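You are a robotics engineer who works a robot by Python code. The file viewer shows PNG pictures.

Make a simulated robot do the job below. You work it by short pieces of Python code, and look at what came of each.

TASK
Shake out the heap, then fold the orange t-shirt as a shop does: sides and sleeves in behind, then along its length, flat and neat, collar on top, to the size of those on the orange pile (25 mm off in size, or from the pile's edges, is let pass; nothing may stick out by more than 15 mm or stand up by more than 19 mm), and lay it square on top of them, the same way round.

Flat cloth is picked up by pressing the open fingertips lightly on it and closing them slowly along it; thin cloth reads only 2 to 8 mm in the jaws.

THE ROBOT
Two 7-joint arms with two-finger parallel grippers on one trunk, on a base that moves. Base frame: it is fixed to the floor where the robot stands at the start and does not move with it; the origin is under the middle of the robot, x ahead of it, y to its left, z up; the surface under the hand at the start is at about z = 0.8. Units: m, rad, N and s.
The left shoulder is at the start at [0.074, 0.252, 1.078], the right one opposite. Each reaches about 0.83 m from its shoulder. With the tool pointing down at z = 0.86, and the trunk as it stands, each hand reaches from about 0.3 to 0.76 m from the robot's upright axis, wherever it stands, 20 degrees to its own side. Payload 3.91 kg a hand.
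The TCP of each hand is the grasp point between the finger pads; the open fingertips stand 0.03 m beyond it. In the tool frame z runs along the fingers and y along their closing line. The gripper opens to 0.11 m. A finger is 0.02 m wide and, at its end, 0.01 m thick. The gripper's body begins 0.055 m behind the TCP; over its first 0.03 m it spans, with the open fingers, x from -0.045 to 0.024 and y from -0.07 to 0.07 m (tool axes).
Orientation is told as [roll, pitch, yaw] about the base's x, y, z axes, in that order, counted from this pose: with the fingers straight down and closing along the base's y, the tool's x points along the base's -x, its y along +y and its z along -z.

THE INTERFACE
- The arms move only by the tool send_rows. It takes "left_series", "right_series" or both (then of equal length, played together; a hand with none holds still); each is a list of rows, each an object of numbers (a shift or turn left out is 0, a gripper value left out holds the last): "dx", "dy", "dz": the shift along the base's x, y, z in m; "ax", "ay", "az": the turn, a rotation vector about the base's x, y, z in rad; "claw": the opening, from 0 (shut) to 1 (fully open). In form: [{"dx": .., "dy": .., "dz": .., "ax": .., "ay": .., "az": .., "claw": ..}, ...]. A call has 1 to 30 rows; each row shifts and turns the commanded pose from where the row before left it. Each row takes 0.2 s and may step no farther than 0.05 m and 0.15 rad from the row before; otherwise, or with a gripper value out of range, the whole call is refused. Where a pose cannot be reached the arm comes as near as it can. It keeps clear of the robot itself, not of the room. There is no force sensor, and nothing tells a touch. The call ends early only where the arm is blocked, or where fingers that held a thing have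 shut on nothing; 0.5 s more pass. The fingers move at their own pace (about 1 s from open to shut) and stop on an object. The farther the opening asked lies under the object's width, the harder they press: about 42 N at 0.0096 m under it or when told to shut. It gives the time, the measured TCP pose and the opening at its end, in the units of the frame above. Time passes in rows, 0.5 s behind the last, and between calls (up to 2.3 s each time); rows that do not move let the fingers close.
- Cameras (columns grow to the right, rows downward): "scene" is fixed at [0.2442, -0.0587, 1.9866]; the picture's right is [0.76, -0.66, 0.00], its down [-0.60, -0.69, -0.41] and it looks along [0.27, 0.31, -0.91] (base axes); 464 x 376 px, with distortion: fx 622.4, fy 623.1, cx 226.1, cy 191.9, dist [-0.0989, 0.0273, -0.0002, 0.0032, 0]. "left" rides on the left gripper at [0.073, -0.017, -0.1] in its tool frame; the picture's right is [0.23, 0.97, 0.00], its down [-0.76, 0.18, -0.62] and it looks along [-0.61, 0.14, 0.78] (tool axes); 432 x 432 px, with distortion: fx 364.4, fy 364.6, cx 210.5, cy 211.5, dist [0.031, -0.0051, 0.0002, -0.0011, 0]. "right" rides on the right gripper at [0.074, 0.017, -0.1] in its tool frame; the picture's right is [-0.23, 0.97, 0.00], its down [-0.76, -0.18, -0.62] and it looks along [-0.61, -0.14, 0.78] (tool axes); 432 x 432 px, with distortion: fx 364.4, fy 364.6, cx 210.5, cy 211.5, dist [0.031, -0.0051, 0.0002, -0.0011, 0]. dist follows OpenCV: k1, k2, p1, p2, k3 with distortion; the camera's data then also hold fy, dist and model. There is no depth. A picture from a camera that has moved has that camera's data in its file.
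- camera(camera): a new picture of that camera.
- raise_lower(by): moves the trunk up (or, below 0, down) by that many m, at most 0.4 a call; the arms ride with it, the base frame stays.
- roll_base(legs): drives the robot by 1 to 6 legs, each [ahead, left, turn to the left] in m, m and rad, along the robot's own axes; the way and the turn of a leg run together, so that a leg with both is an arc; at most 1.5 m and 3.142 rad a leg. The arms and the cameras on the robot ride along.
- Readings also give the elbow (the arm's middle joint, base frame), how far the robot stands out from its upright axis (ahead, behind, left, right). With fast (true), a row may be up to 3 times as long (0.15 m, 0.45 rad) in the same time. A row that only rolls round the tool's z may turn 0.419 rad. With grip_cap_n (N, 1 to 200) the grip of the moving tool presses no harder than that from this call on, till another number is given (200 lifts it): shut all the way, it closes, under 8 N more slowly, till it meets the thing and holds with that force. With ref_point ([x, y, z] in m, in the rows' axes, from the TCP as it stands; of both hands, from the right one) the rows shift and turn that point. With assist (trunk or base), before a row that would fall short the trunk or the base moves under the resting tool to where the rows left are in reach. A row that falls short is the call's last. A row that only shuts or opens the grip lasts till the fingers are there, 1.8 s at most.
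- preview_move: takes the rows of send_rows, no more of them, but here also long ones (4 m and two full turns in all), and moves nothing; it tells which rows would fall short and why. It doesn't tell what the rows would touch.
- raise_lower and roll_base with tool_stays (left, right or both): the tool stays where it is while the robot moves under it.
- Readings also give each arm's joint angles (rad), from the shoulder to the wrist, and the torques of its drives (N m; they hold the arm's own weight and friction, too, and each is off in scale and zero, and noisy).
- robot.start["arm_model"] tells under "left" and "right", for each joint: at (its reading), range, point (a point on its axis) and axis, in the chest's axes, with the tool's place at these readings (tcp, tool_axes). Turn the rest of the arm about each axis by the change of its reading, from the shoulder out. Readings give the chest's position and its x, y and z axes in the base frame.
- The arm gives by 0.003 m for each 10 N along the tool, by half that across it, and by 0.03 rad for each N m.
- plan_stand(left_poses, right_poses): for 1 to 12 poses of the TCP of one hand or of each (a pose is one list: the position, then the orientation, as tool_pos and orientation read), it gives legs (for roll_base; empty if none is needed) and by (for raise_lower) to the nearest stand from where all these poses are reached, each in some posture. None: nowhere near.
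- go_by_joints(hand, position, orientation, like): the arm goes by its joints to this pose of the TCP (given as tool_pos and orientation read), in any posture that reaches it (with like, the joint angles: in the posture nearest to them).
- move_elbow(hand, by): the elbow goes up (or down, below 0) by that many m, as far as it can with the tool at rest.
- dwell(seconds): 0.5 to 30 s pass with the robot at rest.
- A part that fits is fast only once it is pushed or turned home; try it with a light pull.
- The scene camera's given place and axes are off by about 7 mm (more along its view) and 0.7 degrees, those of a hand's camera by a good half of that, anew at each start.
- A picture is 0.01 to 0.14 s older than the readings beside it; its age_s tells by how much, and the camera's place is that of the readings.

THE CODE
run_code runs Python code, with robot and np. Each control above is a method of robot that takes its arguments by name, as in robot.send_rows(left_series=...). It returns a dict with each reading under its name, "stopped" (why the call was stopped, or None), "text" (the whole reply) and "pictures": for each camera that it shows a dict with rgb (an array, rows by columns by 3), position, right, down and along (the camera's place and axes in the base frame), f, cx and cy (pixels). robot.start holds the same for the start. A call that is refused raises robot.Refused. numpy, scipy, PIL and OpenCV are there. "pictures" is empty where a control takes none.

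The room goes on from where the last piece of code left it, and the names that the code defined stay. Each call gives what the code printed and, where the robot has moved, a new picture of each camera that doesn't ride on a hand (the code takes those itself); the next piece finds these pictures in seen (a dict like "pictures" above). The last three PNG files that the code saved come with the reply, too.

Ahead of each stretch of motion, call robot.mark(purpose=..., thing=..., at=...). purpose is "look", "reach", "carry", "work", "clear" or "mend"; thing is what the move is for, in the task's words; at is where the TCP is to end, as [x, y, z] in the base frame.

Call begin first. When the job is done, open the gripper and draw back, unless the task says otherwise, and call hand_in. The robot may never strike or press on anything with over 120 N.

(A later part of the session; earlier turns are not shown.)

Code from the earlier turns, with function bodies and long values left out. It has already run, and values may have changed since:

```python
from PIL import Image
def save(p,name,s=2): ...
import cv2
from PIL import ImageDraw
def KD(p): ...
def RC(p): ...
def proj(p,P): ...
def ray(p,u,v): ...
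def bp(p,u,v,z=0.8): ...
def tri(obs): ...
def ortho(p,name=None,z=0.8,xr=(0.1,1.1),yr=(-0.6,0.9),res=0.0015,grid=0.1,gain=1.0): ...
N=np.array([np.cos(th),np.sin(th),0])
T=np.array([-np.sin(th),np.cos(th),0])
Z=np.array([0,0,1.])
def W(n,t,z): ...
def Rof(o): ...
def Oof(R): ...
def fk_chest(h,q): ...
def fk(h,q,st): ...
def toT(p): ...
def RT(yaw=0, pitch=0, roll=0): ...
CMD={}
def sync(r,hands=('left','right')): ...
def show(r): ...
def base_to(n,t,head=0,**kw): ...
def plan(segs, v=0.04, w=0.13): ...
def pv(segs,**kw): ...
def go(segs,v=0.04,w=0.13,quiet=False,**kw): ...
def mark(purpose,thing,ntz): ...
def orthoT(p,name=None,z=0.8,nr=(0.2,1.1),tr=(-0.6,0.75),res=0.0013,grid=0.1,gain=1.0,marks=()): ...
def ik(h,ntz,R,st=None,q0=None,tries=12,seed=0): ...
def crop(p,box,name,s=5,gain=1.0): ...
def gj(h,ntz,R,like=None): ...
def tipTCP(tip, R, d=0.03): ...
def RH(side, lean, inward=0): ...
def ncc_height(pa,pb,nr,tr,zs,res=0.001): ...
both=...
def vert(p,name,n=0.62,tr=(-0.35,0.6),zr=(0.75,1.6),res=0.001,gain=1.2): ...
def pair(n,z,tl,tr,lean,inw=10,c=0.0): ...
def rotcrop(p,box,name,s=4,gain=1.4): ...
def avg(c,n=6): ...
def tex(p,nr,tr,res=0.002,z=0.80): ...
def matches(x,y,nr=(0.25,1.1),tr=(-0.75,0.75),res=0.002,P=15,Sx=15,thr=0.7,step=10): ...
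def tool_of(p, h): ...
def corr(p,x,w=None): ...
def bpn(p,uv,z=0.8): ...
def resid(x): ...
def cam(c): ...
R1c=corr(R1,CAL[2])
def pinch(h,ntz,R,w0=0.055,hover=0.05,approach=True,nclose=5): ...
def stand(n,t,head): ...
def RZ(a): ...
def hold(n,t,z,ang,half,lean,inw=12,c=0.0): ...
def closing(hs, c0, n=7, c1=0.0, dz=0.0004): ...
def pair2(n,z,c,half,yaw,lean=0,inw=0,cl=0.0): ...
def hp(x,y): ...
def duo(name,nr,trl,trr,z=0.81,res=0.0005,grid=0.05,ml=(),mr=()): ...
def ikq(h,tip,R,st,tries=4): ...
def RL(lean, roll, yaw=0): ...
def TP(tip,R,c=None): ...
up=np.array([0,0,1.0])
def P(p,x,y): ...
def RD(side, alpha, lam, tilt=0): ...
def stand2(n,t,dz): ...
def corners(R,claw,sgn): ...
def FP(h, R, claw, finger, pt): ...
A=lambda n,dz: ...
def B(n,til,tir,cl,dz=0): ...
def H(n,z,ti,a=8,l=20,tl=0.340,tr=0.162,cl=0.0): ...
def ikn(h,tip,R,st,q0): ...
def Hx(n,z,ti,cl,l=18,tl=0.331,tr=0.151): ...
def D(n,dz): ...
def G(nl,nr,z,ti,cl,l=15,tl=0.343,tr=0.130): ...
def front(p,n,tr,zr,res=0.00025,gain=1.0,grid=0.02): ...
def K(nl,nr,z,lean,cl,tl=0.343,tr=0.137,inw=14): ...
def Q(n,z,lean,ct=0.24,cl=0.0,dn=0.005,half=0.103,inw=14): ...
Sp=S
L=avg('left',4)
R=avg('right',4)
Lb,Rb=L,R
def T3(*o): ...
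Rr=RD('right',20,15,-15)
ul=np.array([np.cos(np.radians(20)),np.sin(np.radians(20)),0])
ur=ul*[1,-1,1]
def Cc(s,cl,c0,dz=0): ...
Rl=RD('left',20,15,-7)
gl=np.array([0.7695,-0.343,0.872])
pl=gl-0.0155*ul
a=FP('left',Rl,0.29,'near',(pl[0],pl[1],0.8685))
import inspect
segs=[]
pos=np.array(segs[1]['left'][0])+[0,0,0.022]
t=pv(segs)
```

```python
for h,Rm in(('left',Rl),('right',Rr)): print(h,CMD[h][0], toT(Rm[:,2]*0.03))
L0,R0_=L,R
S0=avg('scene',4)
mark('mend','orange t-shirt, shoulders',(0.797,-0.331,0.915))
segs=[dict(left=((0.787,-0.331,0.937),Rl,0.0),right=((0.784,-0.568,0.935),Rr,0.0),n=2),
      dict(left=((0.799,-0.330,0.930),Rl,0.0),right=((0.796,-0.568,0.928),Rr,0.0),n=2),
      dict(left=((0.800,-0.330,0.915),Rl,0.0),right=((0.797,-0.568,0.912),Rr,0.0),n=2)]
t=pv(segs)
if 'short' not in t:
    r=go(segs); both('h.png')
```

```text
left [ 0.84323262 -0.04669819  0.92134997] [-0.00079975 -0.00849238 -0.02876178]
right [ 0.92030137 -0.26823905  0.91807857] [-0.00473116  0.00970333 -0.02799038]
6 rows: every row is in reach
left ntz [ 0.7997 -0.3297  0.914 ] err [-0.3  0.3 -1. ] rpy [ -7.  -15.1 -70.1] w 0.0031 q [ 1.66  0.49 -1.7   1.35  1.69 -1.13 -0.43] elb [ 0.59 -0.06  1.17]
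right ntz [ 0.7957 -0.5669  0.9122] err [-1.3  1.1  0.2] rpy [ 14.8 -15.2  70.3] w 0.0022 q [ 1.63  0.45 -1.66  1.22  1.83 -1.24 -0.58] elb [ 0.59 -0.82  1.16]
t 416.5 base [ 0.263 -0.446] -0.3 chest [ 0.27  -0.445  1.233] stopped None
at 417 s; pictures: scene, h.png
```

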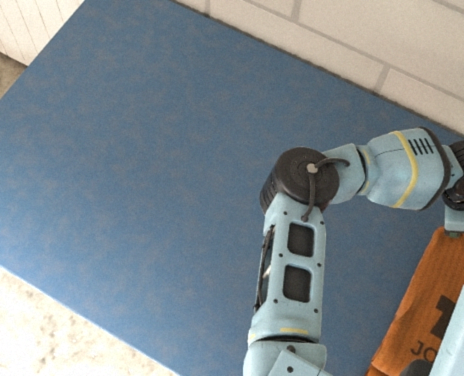

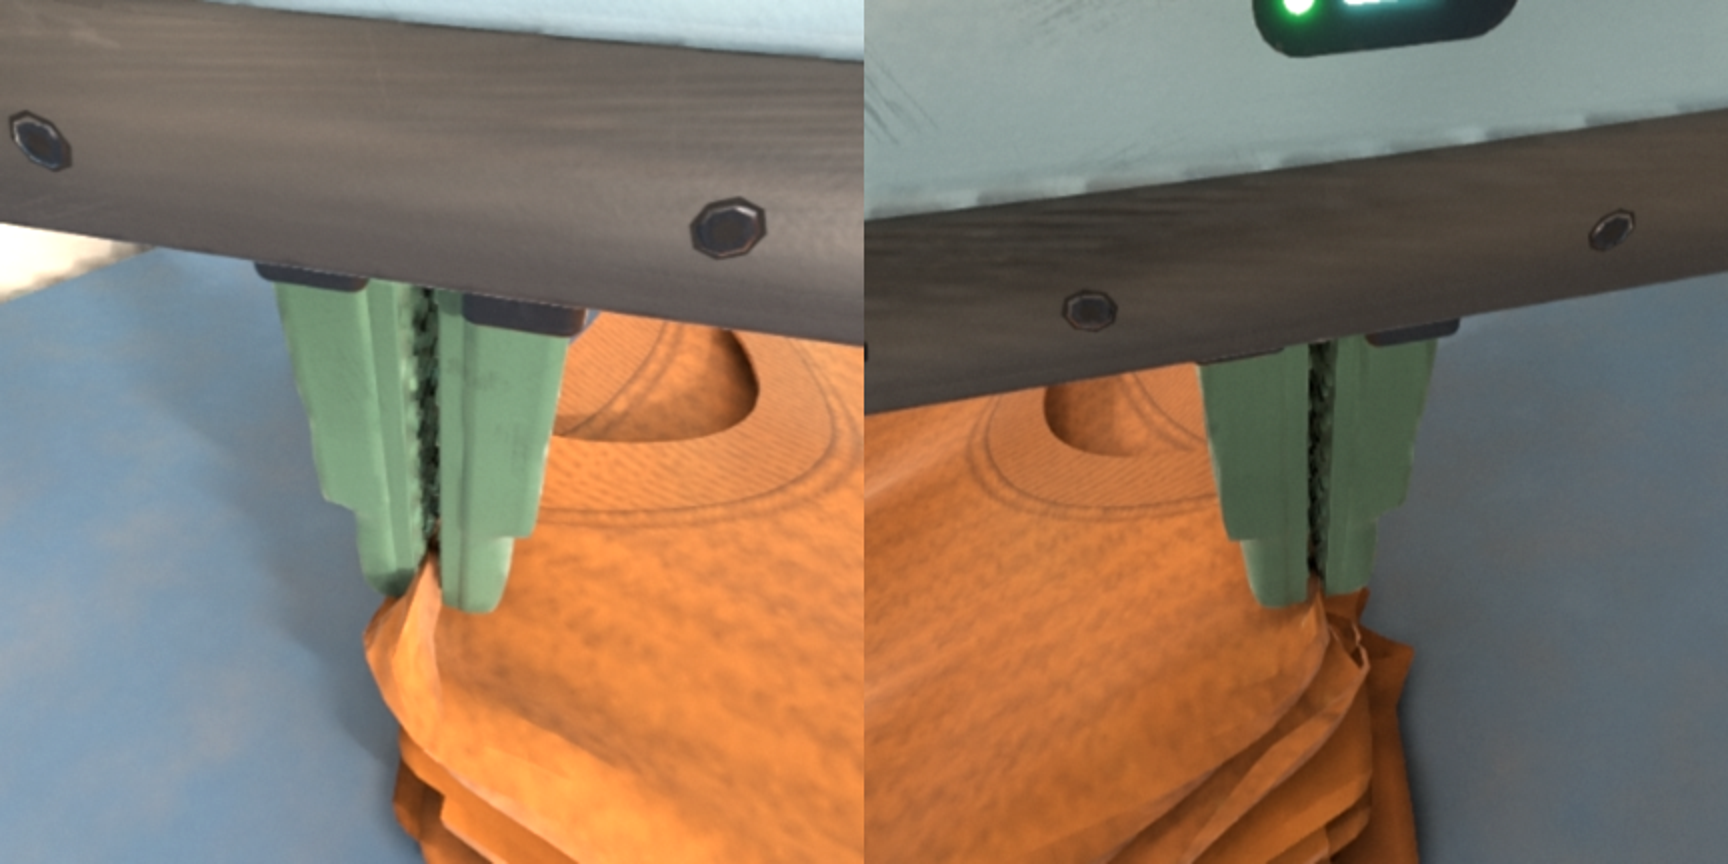

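```python
S1=avg('scene',4)
def crop(p,x0,x1,y0,y1,s=6):
    a=np.clip(np.asarray(p['rgb'],float)[y0:y1,x0:x1]*1.2,0,255).astype(np.uint8)
    return np.array(Image.fromarray(a).resize(((x1-x0)*s,(y1-y0)*s),Image.BICUBIC))
Image.fromarray(np.hstack([crop(p,354,464,206,376,5) for p in(Sp,S0,S1)])).save('c.png')
for n in(0.46,0.50,0.55,0.6,0.785):
    print(n,proj(S1,W(n,-0.309,0.87)))
```

```text
0.46 [366.955941   384.58049163]
0.5 [376.50492818 364.49086991]
0.55 [388.07741064 340.00070115]
0.6 [399.25279518 316.19831026]
0.785 [437.30209946 233.99451928]
at 419 s; pictures: c.png
```

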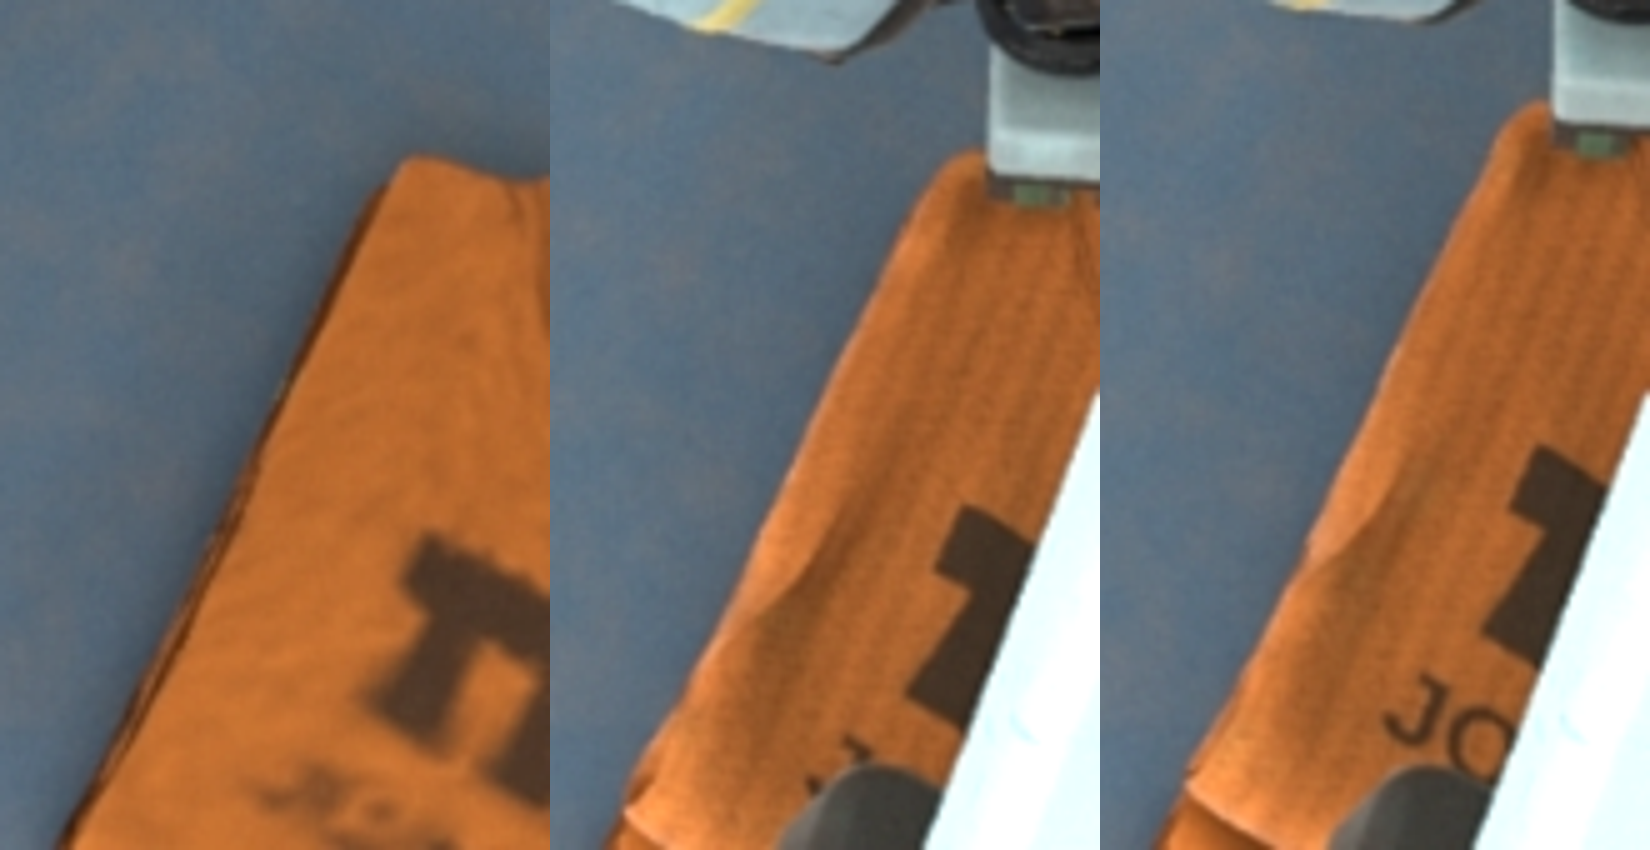

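```python
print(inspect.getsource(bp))
for nm,p,(x,y) in(('S0 fold',S0,(77,810)),('S1 fold',S1,(90,778)),('S1 fold in',S1,(225,845)),('S1 sh',S1,(435,100)),('pile sh',Sp,(410,157))):
    for z in(0.85,0.87,0.89):
        print(nm,z,toT(bp(p,(354+x/5-0.4,206+y/5-0.4),z)).round(3))
```

```text
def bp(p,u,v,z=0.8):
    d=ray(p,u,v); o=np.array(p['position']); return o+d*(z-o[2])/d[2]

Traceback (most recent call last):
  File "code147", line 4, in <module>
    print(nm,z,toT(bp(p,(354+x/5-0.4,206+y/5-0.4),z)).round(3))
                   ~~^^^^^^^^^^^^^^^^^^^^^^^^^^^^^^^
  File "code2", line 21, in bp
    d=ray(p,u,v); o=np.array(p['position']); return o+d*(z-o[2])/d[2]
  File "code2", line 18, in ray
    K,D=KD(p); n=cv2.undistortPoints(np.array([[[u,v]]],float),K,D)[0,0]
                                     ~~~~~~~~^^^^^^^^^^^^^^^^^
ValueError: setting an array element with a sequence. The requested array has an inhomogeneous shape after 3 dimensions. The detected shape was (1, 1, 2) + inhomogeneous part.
at 419 s; pictures: none, as the robot has not moved
```

```python
for nm,p,(x,y) in(('S0 fold',S0,(77,810)),('S1 fold',S1,(90,778)),('S1 fold in',S1,(225,845)),('S1 sh',S1,(435,100)),('pile sh',Sp,(410,157))):
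    for z in(0.85,0.87,0.89):
        print(nm,z,toT(bp(p,354+x/5-0.4,206+y/5-0.4,z)).round(3))
orthoT(R1c,'p.png',z=0.85,nr=(0.40,0.88),tr=(-0.66,-0.24),res=0.0006,grid=0.05,gain=1.4)
print(toT(R1c['position']))
```

```text
S0 fold 0.85 [ 0.493 -0.302  0.85 ]
S0 fold 0.87 [ 0.488 -0.3    0.87 ]
S0 fold 0.89 [ 0.484 -0.297  0.89 ]
S1 fold 0.85 [ 0.506 -0.302  0.85 ]
S1 fold 0.87 [ 0.501 -0.299  0.87 ]
S1 fold 0.89 [ 0.496 -0.296  0.89 ]
S1 fold in 0.85 [ 0.509 -0.354  0.85 ]
S1 fold in 0.87 [ 0.503 -0.351  0.87 ]
S1 fold in 0.89 [ 0.498 -0.347  0.89 ]
S1 sh 0.85 [ 0.815 -0.311  0.85 ]
S1 sh 0.87 [ 0.805 -0.308  0.87 ]
S1 sh 0.89 [ 0.794 -0.305  0.89 ]
pile sh 0.85 [ 0.788 -0.311  0.85 ]
pile sh 0.87 [ 0.778 -0.308  0.87 ]
pile sh 0.89 [ 0.767 -0.305  0.89 ]
[ 0.36355132 -0.34205234  1.2564677 ]
at 419 s; pictures: p.png
```

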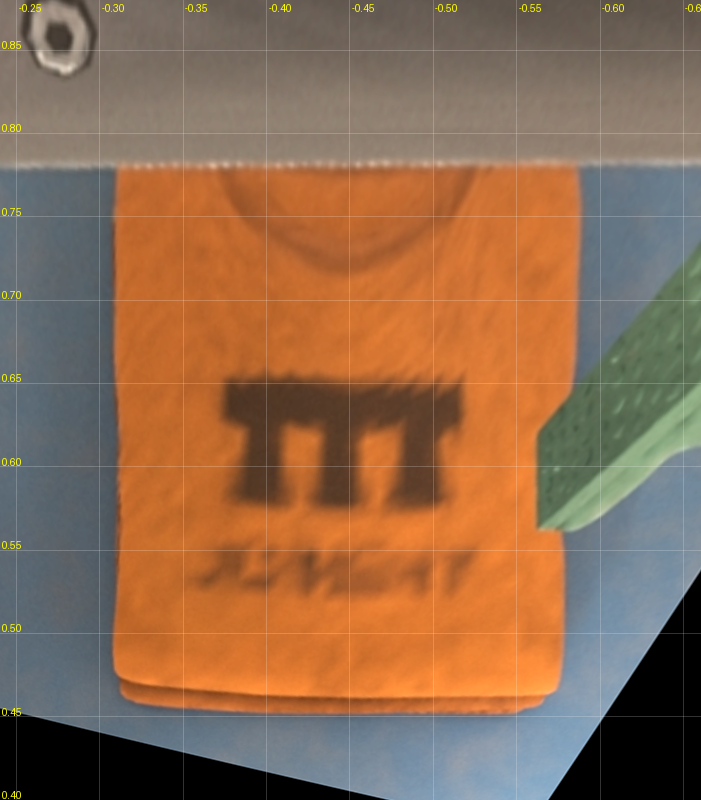

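```python
pl=np.array([0.800,-0.330,0.915])+toT(Rl[:,2]*0.03); pr=np.array([0.797,-0.568,0.912])+toT(Rr[:,2]*0.03)
print(pl,pr)
def F2(s,zl,zr,cl):
    a=pl+s*ul; b=pr+s*ur
    return dict(left=FP('left',Rl,cl,'near',(a[0],a[1],zl)),right=FP('right',Rr,cl,'near',(b[0],b[1],zr)))
print(F2(0,0.876,0.872,0))
mark('clear','orange t-shirt, shoulders',(0.82,-0.32,0.95))
segs=[dict(**F2(-0.002,0.877,0.873,0.0),n=1),dict(**F2(-0.004,0.877,0.873,0.24),n=2),dict(**F2(-0.004,0.877,0.873,0.24),n=1),dict(**F2(0.014,0.877,0.873,0.24),n=2),dict(**F2(0.02,0.91,0.906,0.24),n=2)]
t=pv(segs)
t=pv(segs+[dict(**Q(0.72,1.04,0,ct=-0.45,cl=1.0,half=0.20,inw=4))])
```

```text
[ 0.79920025 -0.33849238  0.88623822] [ 0.79226884 -0.55829667  0.88400962]
{'left': ((np.float64(0.8), np.float64(-0.33), np.float64(0.9073499693006506)), array([[-0.62088515,  0.78060934,  0.07176828],
       [ 0.73994211,  0.61383371, -0.27512514],
       [-0.25881905, -0.11771675, -0.95872596]]), 0), 'right': ((np.float64(0.797), np.float64(-0.568), np.float64(0.9025785715077917)), array([[-1.72148563e-16, -9.65925826e-01, -2.58819045e-01],
       [-9.65925826e-01, -6.69872981e-02,  2.50000000e-01],
       [-2.58819045e-01,  2.50000000e-01, -9.33012702e-01]]), 0)}
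8 rows: every row is in reach
13 rows: every row is in reach
at 419 s; pictures: scene
```

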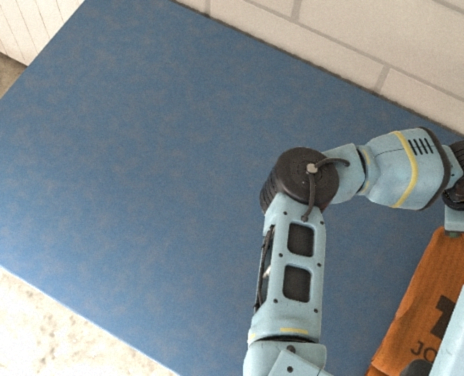

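```python
r=go(segs+[dict(**Q(0.72,1.04,0,ct=-0.45,cl=1.0,half=0.20,inw=4))])
both('h.png'); Lc,Rc=L,R
duo('d.png',(0.55,0.87),(-0.63,-0.26),(-0.63,-0.26),z=0.88,res=0.0005)
```

```text
left ntz [ 0.7214 -0.248   1.0718] err [-1.1 -0.1 -0.6] rpy [ -0.   -3.8 -90.1] w 0.11 q [ 2.    0.78 -1.69  1.85  1.72 -1.48 -0.51] elb [0.55 0.02 1.27]
right ntz [ 0.7162 -0.651   1.0675] err [-1.3  1.1  0.1] rpy [ 0.1 -3.8 89.8] w 0.11 q [ 1.97  0.8  -1.66  1.86  1.7  -1.49 -0.52] elb [ 0.54 -0.92  1.26]
t 425.0 base [ 0.263 -0.446] -0.3 chest [ 0.27  -0.445  1.233] stopped None
at 425 s; pictures: scene, h.png, d.png
```

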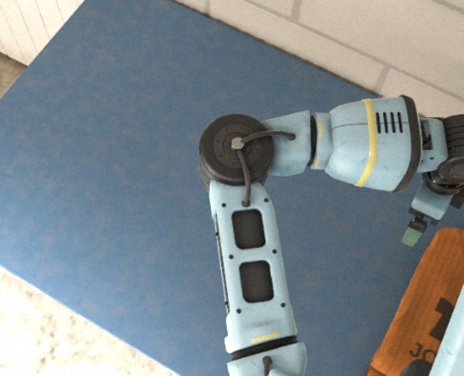

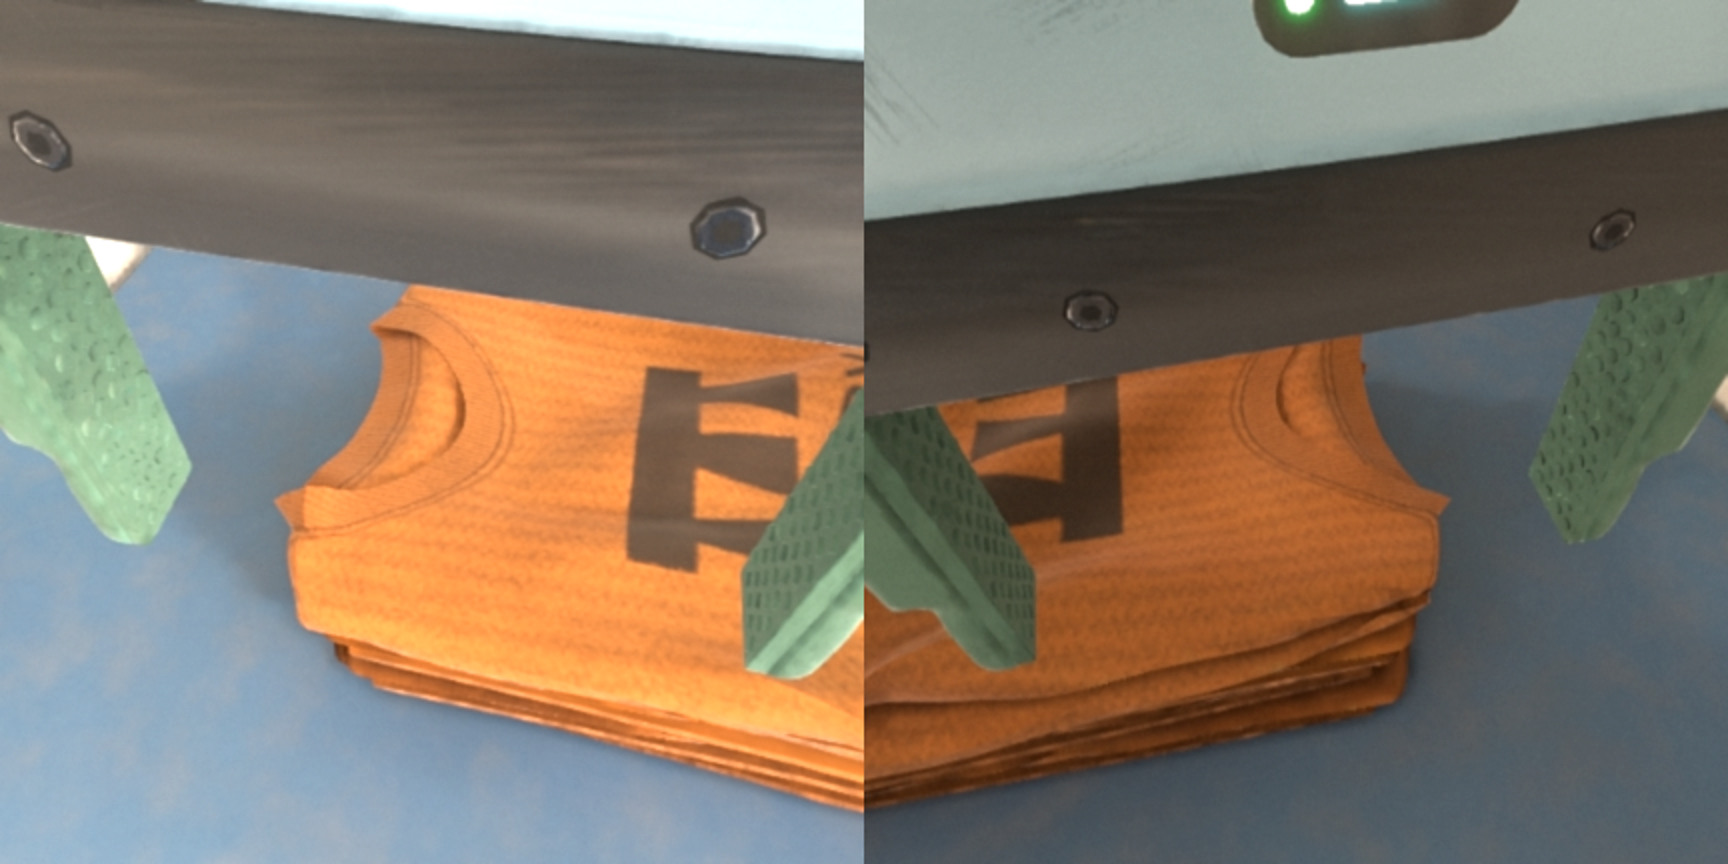

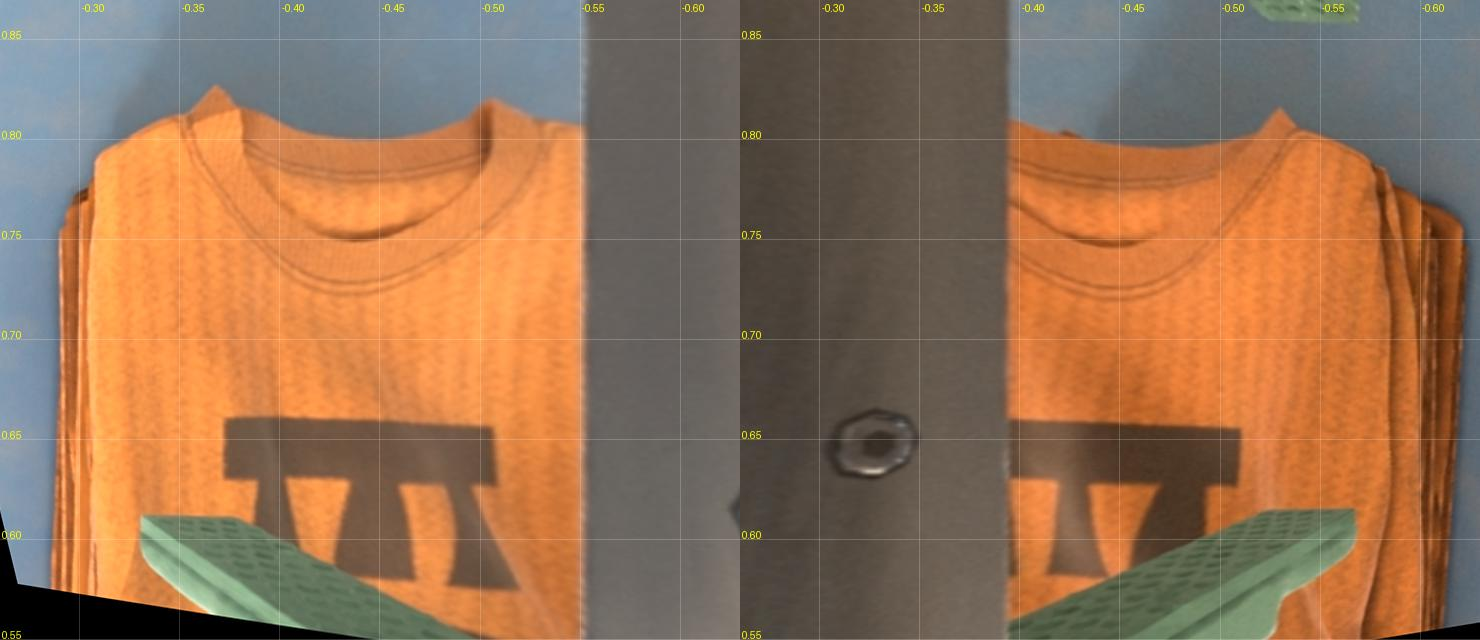

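```python
mark('reach','orange t-shirt, fold end',(0.50,-0.25,1.07))
segs=[dict(**Q(0.50,1.04,0,ct=-0.45,cl=1.0,half=0.20,inw=4))]
t=pv(segs)
if 'short' not in t:
    r=go(segs); both('h.png'); Ld,Rd=L,R
    duo('d.png',(0.40,0.70),(-0.63,-0.26),(-0.63,-0.26),z=0.875,res=0.0005)
```

```text
6 rows: left hand would fall short: row 5, 6 (row 5: joint 4 at its end (1 is at the shoulder); short by 0.004 m and 0.0 rad; the last pose is in reach with the trunk moved by -0.15 m; with assist the robot looks for a place from which the rows are in reach)
right hand would fall short: row 5, 6 (row 5: joint 4 at its end (1 is at the shoulder); short by 0.008 m and 0.0 rad; the last pose is in reach with the trunk moved by -0.2 m; with assist the robot looks for a place from which the rows are in reach)
at 425 s; pictures: scene
```

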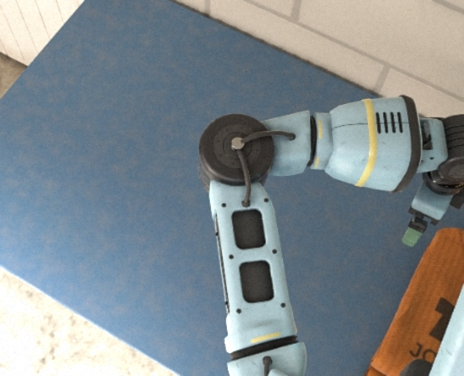

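```python
r=base_to(0.053,-0.446,0)
both('h.png'); Ld,Rd=L,R
duo('d.png',(0.40,0.70),(-0.63,-0.26),(-0.63,-0.26),z=0.875,res=0.0005)
```

```text
left ntz [ 0.512  -0.2451  1.0718] err [0. 0. 0.] rpy [ -0.   -3.8 -89.7] w 0.11 q [ 2.    0.78 -1.69  1.85  1.72 -1.48 -0.51] elb [0.34 0.02 1.27]
right ntz [ 0.5099 -0.6486  1.0673] err [0. 0. 0.] rpy [-0.1 -4.  90.6] w 0.11 q [ 1.97  0.8  -1.66  1.86  1.7  -1.49 -0.52] elb [ 0.33 -0.92  1.26]
t 427.2 base [ 0.048 -0.443] 0.1 chest [ 0.062 -0.446  1.233] stopped None
at 427 s; pictures: scene, h.png, d.png
```

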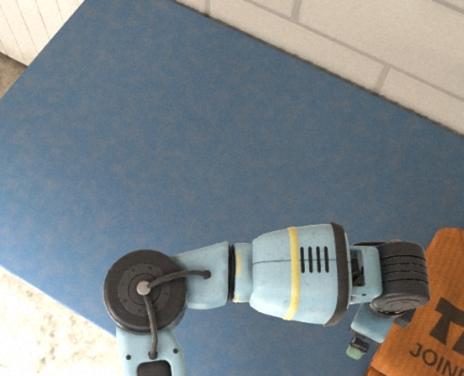

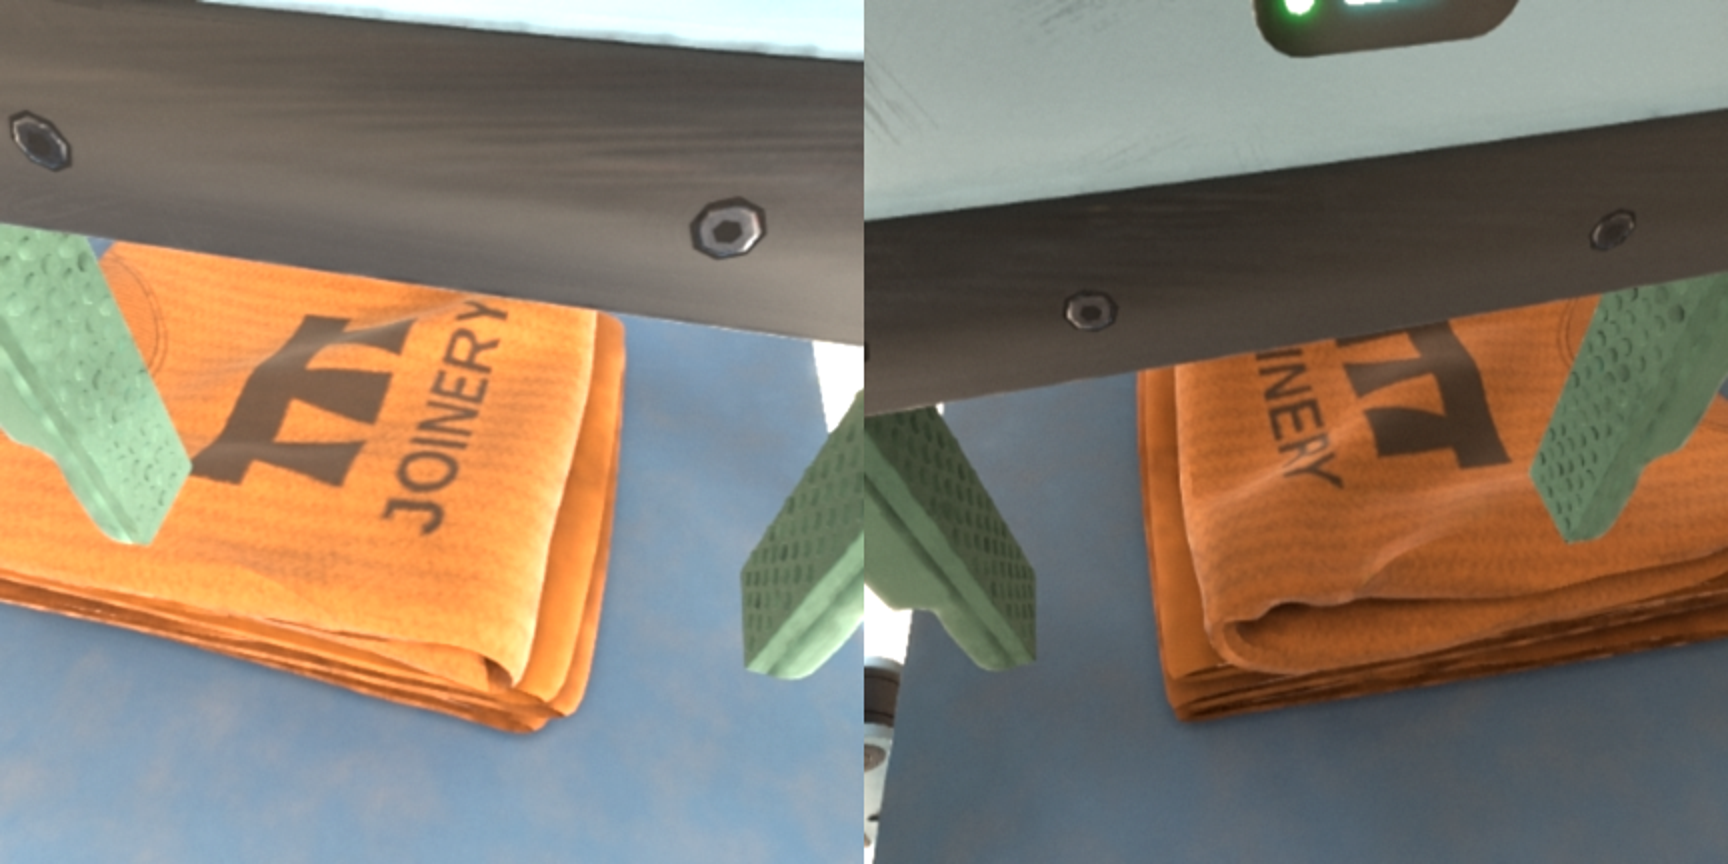

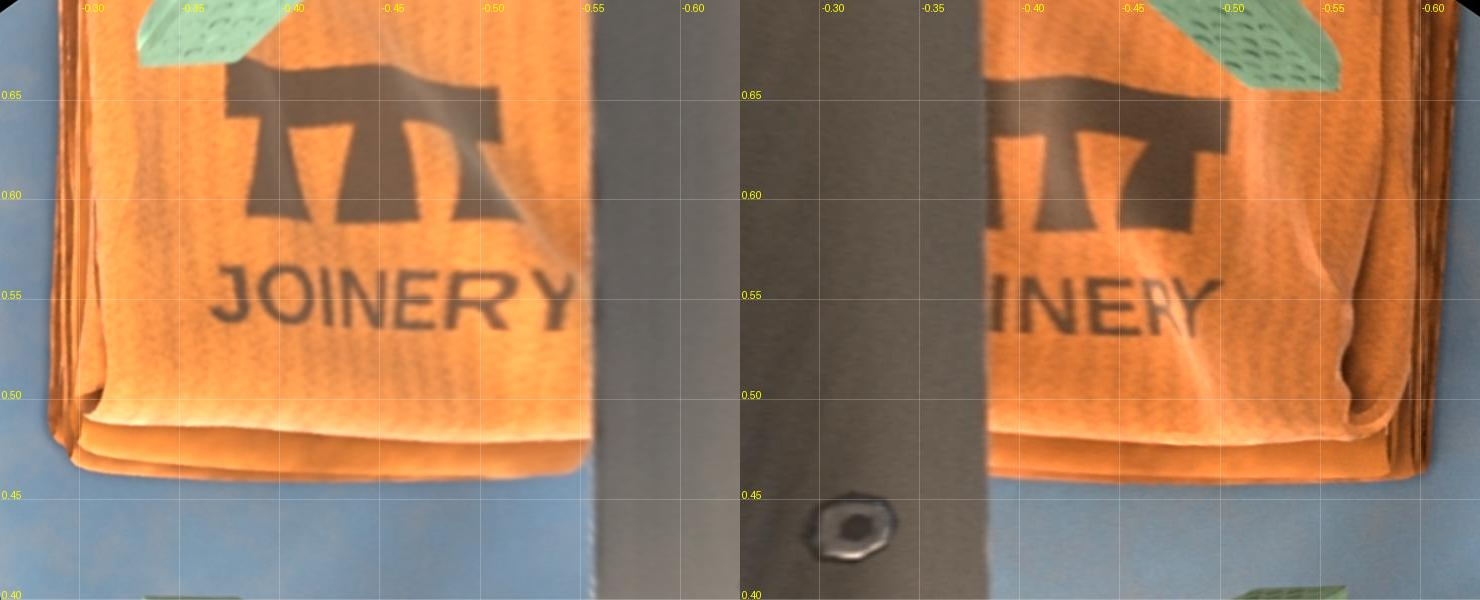

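```python
Ld=avg('left',6); Rd=avg('right',6)
print(toT(Ld['position']),toT(Rd['position']),toT(Lc['position']),toT(Rc['position']))
from scipy import ndimage as ndi
def sweep(ps,nr=(0.45,0.84),tr=(-0.62,-0.28),res=0.001,zs=np.arange(0.85,0.925,0.001),win=6,pairs=None):
    ns=np.arange(nr[1],nr[0],-res); ts=np.arange(tr[1],tr[0],-res); A,B=np.meshgrid(ns,ts,indexing='ij')
    G=[];M=[]
    for p in ps:
        a=np.asarray(p['rgb'],np.float32); g=np.log(a[...,0]+a[...,1]+10)
        m=((a[...,0]>a[...,1]*1.12)&(a[...,0]>a[...,2]*1.2)).astype(np.float32)
        G.append(g); M.append(m)
    if pairs is None: pairs=[(i,j) for i in range(len(ps)) for j in range(i)]
    S=[]
    for z in zs:
        I=[];K=[]
        for p,g,m in zip(ps,G,M):
            uv=proj(p,A[...,None]*N+B[...,None]*T+z*Z).astype(np.float32)
            im=cv2.remap(g,uv[...,0],uv[...,1],cv2.INTER_LINEAR); k=cv2.remap(m,uv[...,0],uv[...,1],cv2.INTER_LINEAR)
            im=cv2.GaussianBlur(im,(0,0),0.9)-cv2.GaussianBlur(im,(0,0),3.5); I.append(im); K.append(cv2.GaussianBlur(k,(0,0),3))
        s=0;w=1e-6
        for i,j in pairs:
            f=lambda x:cv2.GaussianBlur(x,(0,0),win)
            c=f(I[i]*I[j])/np.sqrt(f(I[i]**2)*f(I[j]**2)+1e-12); k=(K[i]>0.9)&(K[j]>0.9)
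            s=s+c*k; w=w+k
        S.append(s/np.maximum(w,1))
    S=np.array(S); return ns,ts,zs[S.argmax(0)],S.max(0)
def showH(ns,ts,H,C,name,z0=0.865,z1=0.91,thr=0.35,s=2):
    im=cv2.applyColorMap(np.clip((H-z0)/(z1-z0)*255,0,255).astype(np.uint8),cv2.COLORMAP_TURBO)[...,::-1].copy(); im[C<thr]=0
    I=Image.fromarray(im).resize((im.shape[1]*s,im.shape[0]*s),Image.NEAREST); d=ImageDraw.Draw(I)
    for i in range(10,len(ns),20):
        for j in range(10,len(ts),20):
            if C[i,j]>thr: d.text((j*s-8,i*s-5),'%d'%round(H[i,j]*1000),fill=(255,255,255))
        d.text((0,i*s-5),'%.2f'%ns[i],fill=(255,255,0))
    for j in range(10,len(ts),20): d.text((j*s-12,0),'%.2f'%ts[j],fill=(255,255,0))
    return I
out=[]
for ps in([Ld,Rd],[Lc,Rc]):
    ns,ts,H,C=sweep(ps); out.append(np.array(showH(ns,ts,H,C,None)))
Image.fromarray(np.hstack(out)).save('H.png')
```

```text
[ 0.49480933 -0.17264112  1.15781485] [ 0.49215275 -0.73200155  1.16639269] [ 0.70474416 -0.17522027  1.15791474] [ 0.69754991 -0.73362505  1.16700615]
at 427 s; pictures: H.png
```

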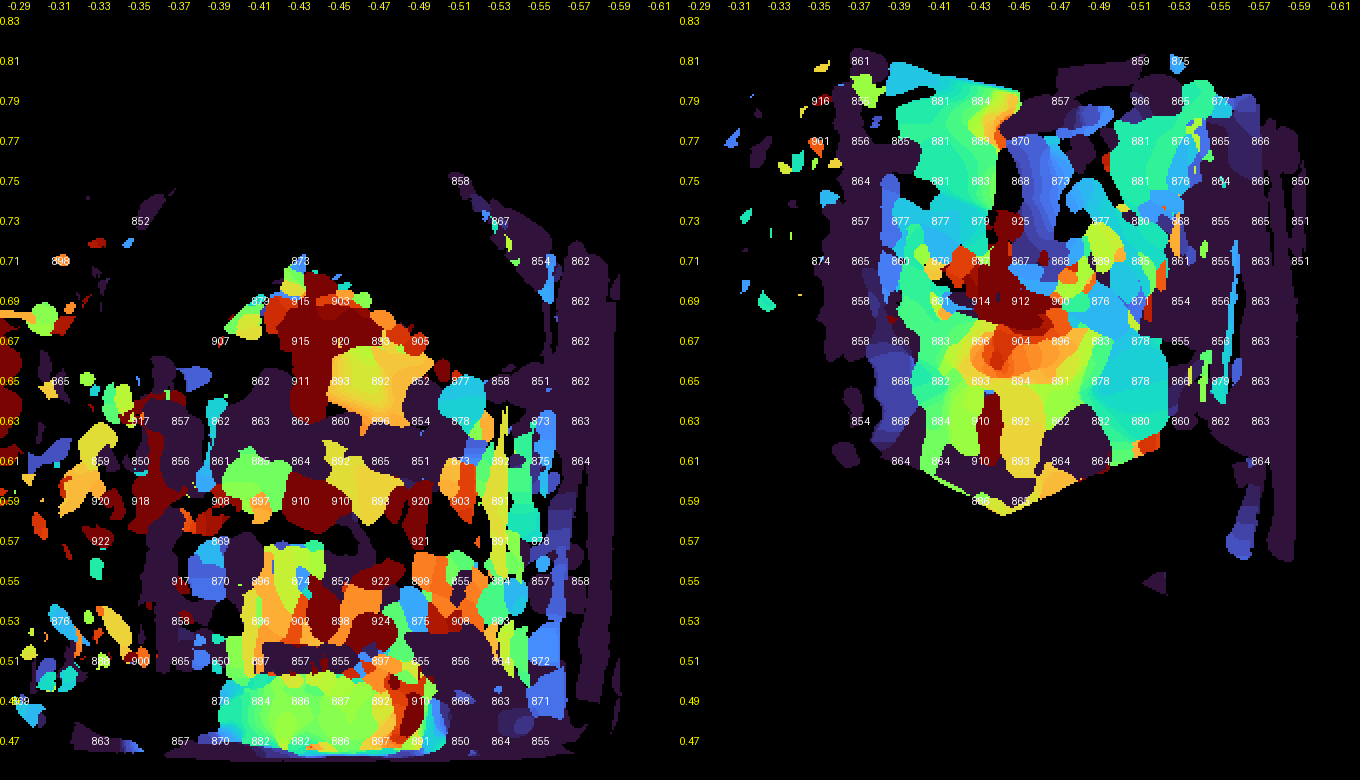

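```python
def zoom(p,x0,x1,y0,y1,s=2,g=1.3):
    a=np.asarray(p['rgb'],float)[::-1,::-1]; a=np.clip(a*g,0,255).astype(np.uint8)
    I=Image.fromarray(a).resize((864*s,864*s),Image.LANCZOS); return np.array(I)[y0*s:y1*s,x0*s:x1*s]
Image.fromarray(zoom(Rd,240,864,280,760,2,1.6)).save('a.png')
Image.fromarray(zoom(Ld,0,660,230,760,2,1.05)).save('b.png')
Image.fromarray(np.hstack([zoom(Lb,200,864,260,840,1,1.1),zoom(Rb,0,664,260,840,1,1.5)])).save('c.png')
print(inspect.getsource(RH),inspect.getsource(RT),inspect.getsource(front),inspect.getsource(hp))
```

```text
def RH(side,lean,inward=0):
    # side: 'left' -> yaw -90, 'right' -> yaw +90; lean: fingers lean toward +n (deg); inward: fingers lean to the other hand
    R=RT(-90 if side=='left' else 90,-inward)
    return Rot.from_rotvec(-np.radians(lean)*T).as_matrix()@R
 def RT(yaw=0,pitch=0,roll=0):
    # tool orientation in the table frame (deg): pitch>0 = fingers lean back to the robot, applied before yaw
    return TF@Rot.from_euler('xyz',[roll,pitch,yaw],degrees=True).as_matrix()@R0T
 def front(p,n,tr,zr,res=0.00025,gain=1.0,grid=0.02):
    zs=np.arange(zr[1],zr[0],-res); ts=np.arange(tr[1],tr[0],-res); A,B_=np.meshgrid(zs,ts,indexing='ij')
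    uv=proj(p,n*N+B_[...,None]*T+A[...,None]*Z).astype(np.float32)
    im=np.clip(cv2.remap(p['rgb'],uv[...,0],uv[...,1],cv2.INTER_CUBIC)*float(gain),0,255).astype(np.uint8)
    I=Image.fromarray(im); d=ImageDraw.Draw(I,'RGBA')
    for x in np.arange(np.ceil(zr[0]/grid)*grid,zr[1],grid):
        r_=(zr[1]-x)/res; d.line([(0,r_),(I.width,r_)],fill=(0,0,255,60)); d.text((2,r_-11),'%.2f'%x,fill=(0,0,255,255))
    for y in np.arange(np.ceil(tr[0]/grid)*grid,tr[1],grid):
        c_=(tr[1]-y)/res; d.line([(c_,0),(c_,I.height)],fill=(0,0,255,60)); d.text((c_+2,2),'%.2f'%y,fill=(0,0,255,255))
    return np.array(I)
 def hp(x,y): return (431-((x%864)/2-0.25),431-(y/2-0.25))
at 427 s; pictures: a.png, b.png, c.png
```

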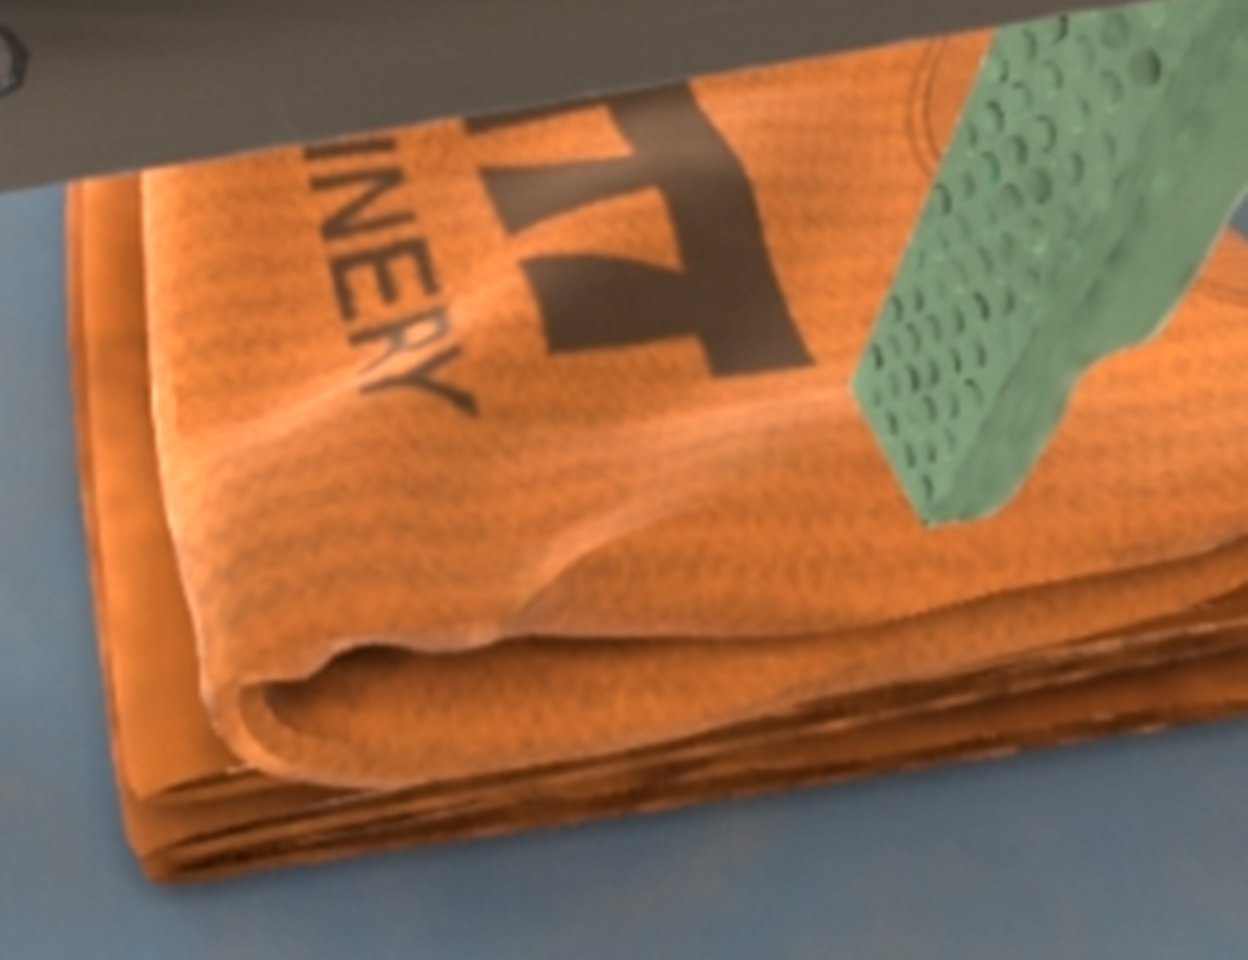

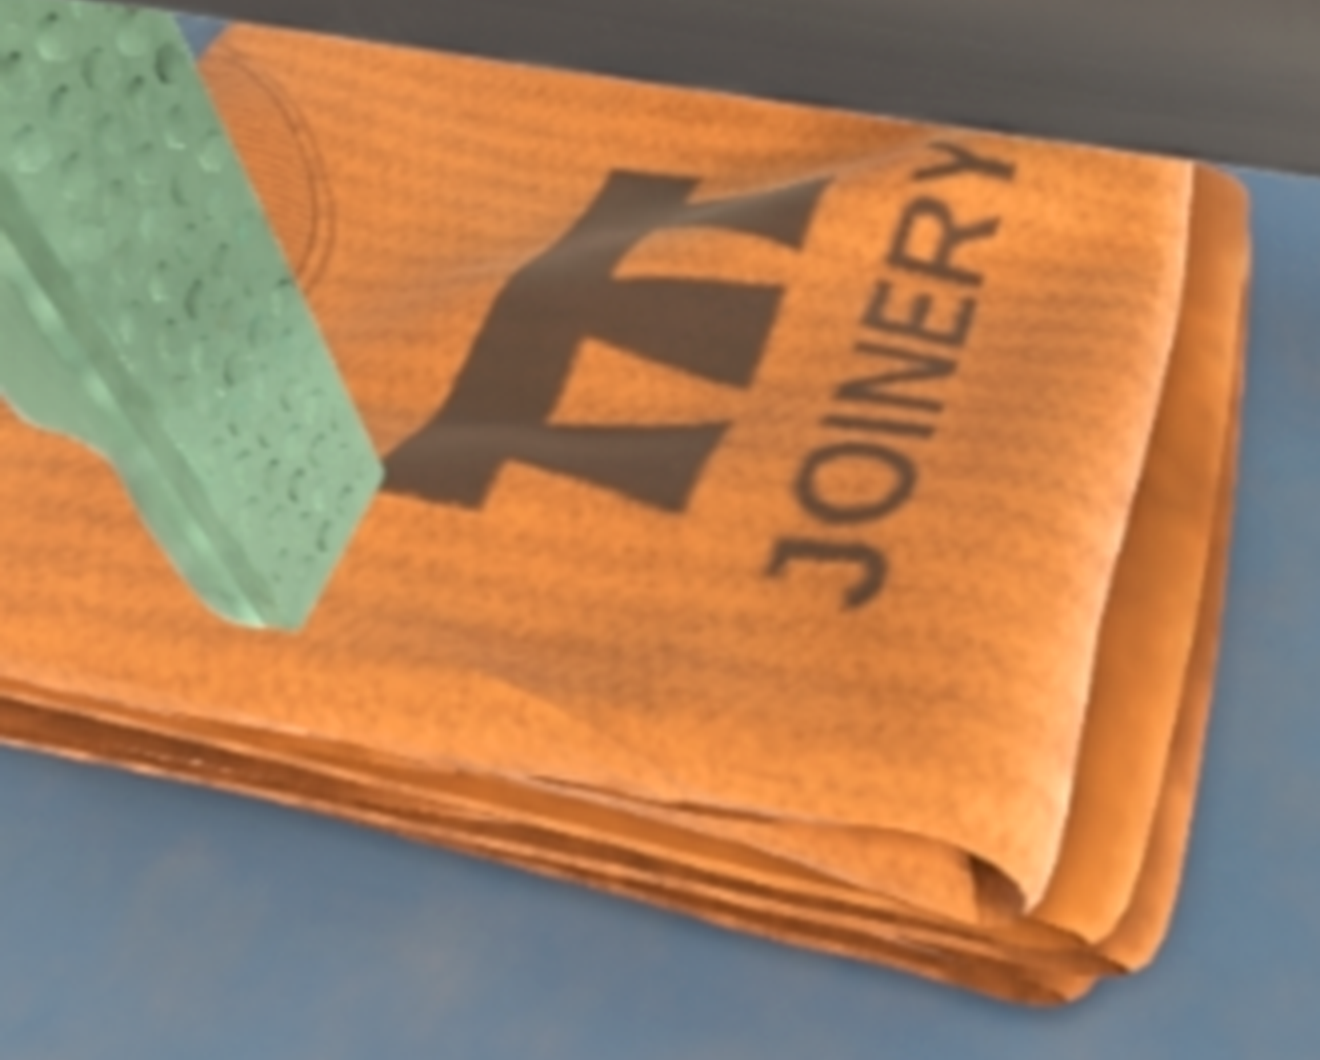

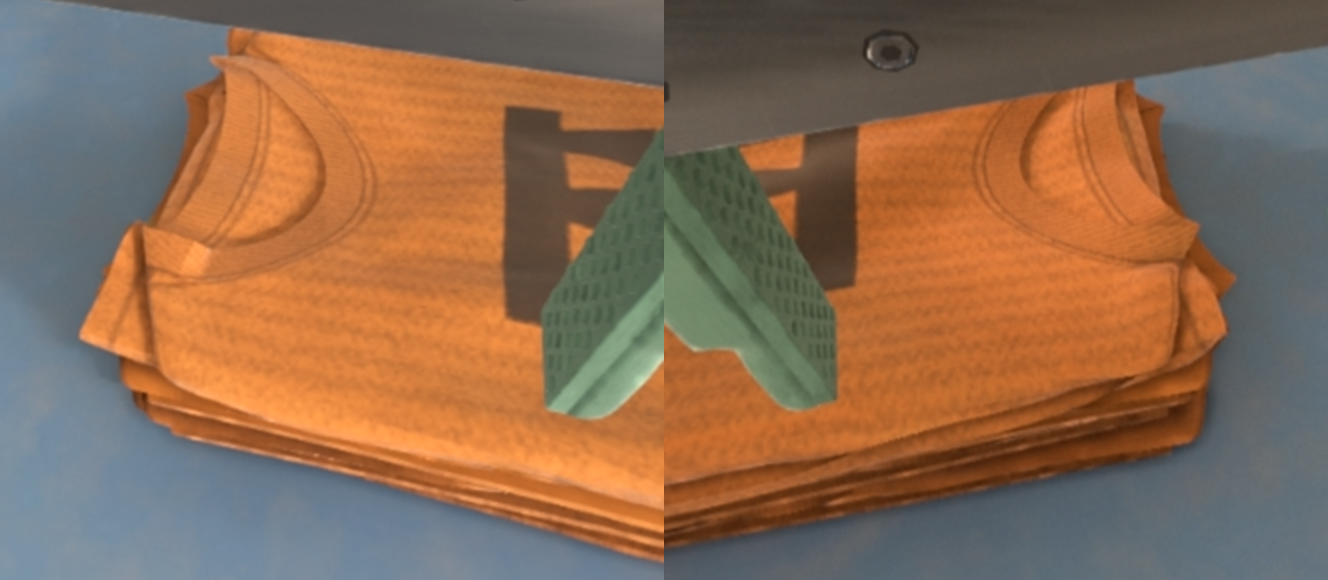

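```python
print('pile R neck',T3((Lb,388,352),(Rb,571,540)))
print('mine R neck before',T3((Lb,411,318),(Rb,535,486)))
print('mine R neck now',T3((Lc,372,328),(Rc,586,498)))
print('collar front now',T3((Lc,466,410),(Rc,412,400)))
print('logo TR',T3((Lc,645,367),(Rc,259,533)),T3((Lc,645,367),(Ld,306,315)),T3((Rc,259,533),(Rd,645,462)),T3((Ld,306,315),(Rd,645,462)))
print('logo TL',T3((Lc,627,557),(Ld,190,476)))
for nm,a,b in(('Y foot',(1015/2,175/2+230),(358/2+240,388/2+280)),('Y top r',(930/2,145/2+230),(478/2+240,410/2+280)),('R leg foot r',(838/2,178/2+230),(549/2+240,353/2+280)),('R leg foot l',(806/2,249/2+230),(520/2+240,260/2+280)),('C leg foot r',(783/2,287/2+230),(511/2+240,234/2+280)),('C leg foot l',(749/2,389/2+230),(478/2+240,172/2+280)),('I top',(866/2,379/2+230),(375/2+240,145/2+280)),('I foot',(944/2,403/2+230),(303/2+240,153/2+280)),('logo BR',(700/2,178/2+230),(714/2+240,377/2+280))):
    print(nm,T3((Ld,)+a,(Rd,)+b))
orthoT(Lb,'_a.jpg',z=0.85,nr=(0.72,0.86),tr=(-0.62,-0.28),res=0.0004,grid=0.02,gain=1.1);orthoT(Rb,'_b.jpg',z=0.85,nr=(0.72,0.86),tr=(-0.62,-0.28),res=0.0004,grid=0.02,gain=1.5)
orthoT(Lc,'_c.jpg',z=0.878,nr=(0.72,0.86),tr=(-0.62,-0.28),res=0.0004,grid=0.02,gain=1.1);orthoT(Rc,'_d.jpg',z=0.878,nr=(0.72,0.86),tr=(-0.62,-0.28),res=0.0004,grid=0.02,gain=1.5)
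o=lambda f:np.array(Image.open(f))
Image.fromarray(np.vstack([np.hstack([o('_a.jpg'),o('_b.jpg')]),np.hstack([o('_c.jpg'),o('_d.jpg')])])).save('a.png')
```

```text
pile R neck (array([ 0.8155, -0.5286,  0.8442]), np.float64(1.2))
mine R neck before (array([ 0.7961, -0.5182,  0.8833]), np.float64(1.6))
mine R neck now (array([ 0.8232, -0.5192,  0.8659]), np.float64(0.9))
collar front now (array([ 0.7477, -0.4433,  0.8847]), np.float64(1.3))
logo TR (array([ 0.6565, -0.5084,  0.8774]), np.float64(0.6)) (array([ 0.6568, -0.5099,  0.8747]), np.float64(0.9)) (array([ 0.6542, -0.4989,  0.8663]), np.float64(0.6)) (array([ 0.6522, -0.5048,  0.8763]), np.float64(2.4))
logo TL (array([ 0.6618, -0.3673,  0.885 ]), np.float64(2.2))
Y foot (array([ 0.5296, -0.5049,  0.8986]), np.float64(1.2))
Y top r (array([ 0.5566, -0.5162,  0.8959]), np.float64(1.1))
R leg foot r (array([ 0.58  , -0.4992,  0.8922]), np.float64(1.3))
R leg foot l (array([ 0.5812, -0.4662,  0.893 ]), np.float64(0.7))
C leg foot r (array([ 0.5834, -0.4526,  0.89  ]), np.float64(1.3))
C leg foot l (array([ 0.5832, -0.419 ,  0.8842]), np.float64(1.5))
I top (array([ 0.5523, -0.4167,  0.8983]), np.float64(0.8))
I foot (array([ 0.532 , -0.4142,  0.8974]), np.float64(0.9))
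logo BR (array([ 0.6243, -0.5053,  0.8785]), np.float64(2.0))
at 427 s; pictures: a.png
```

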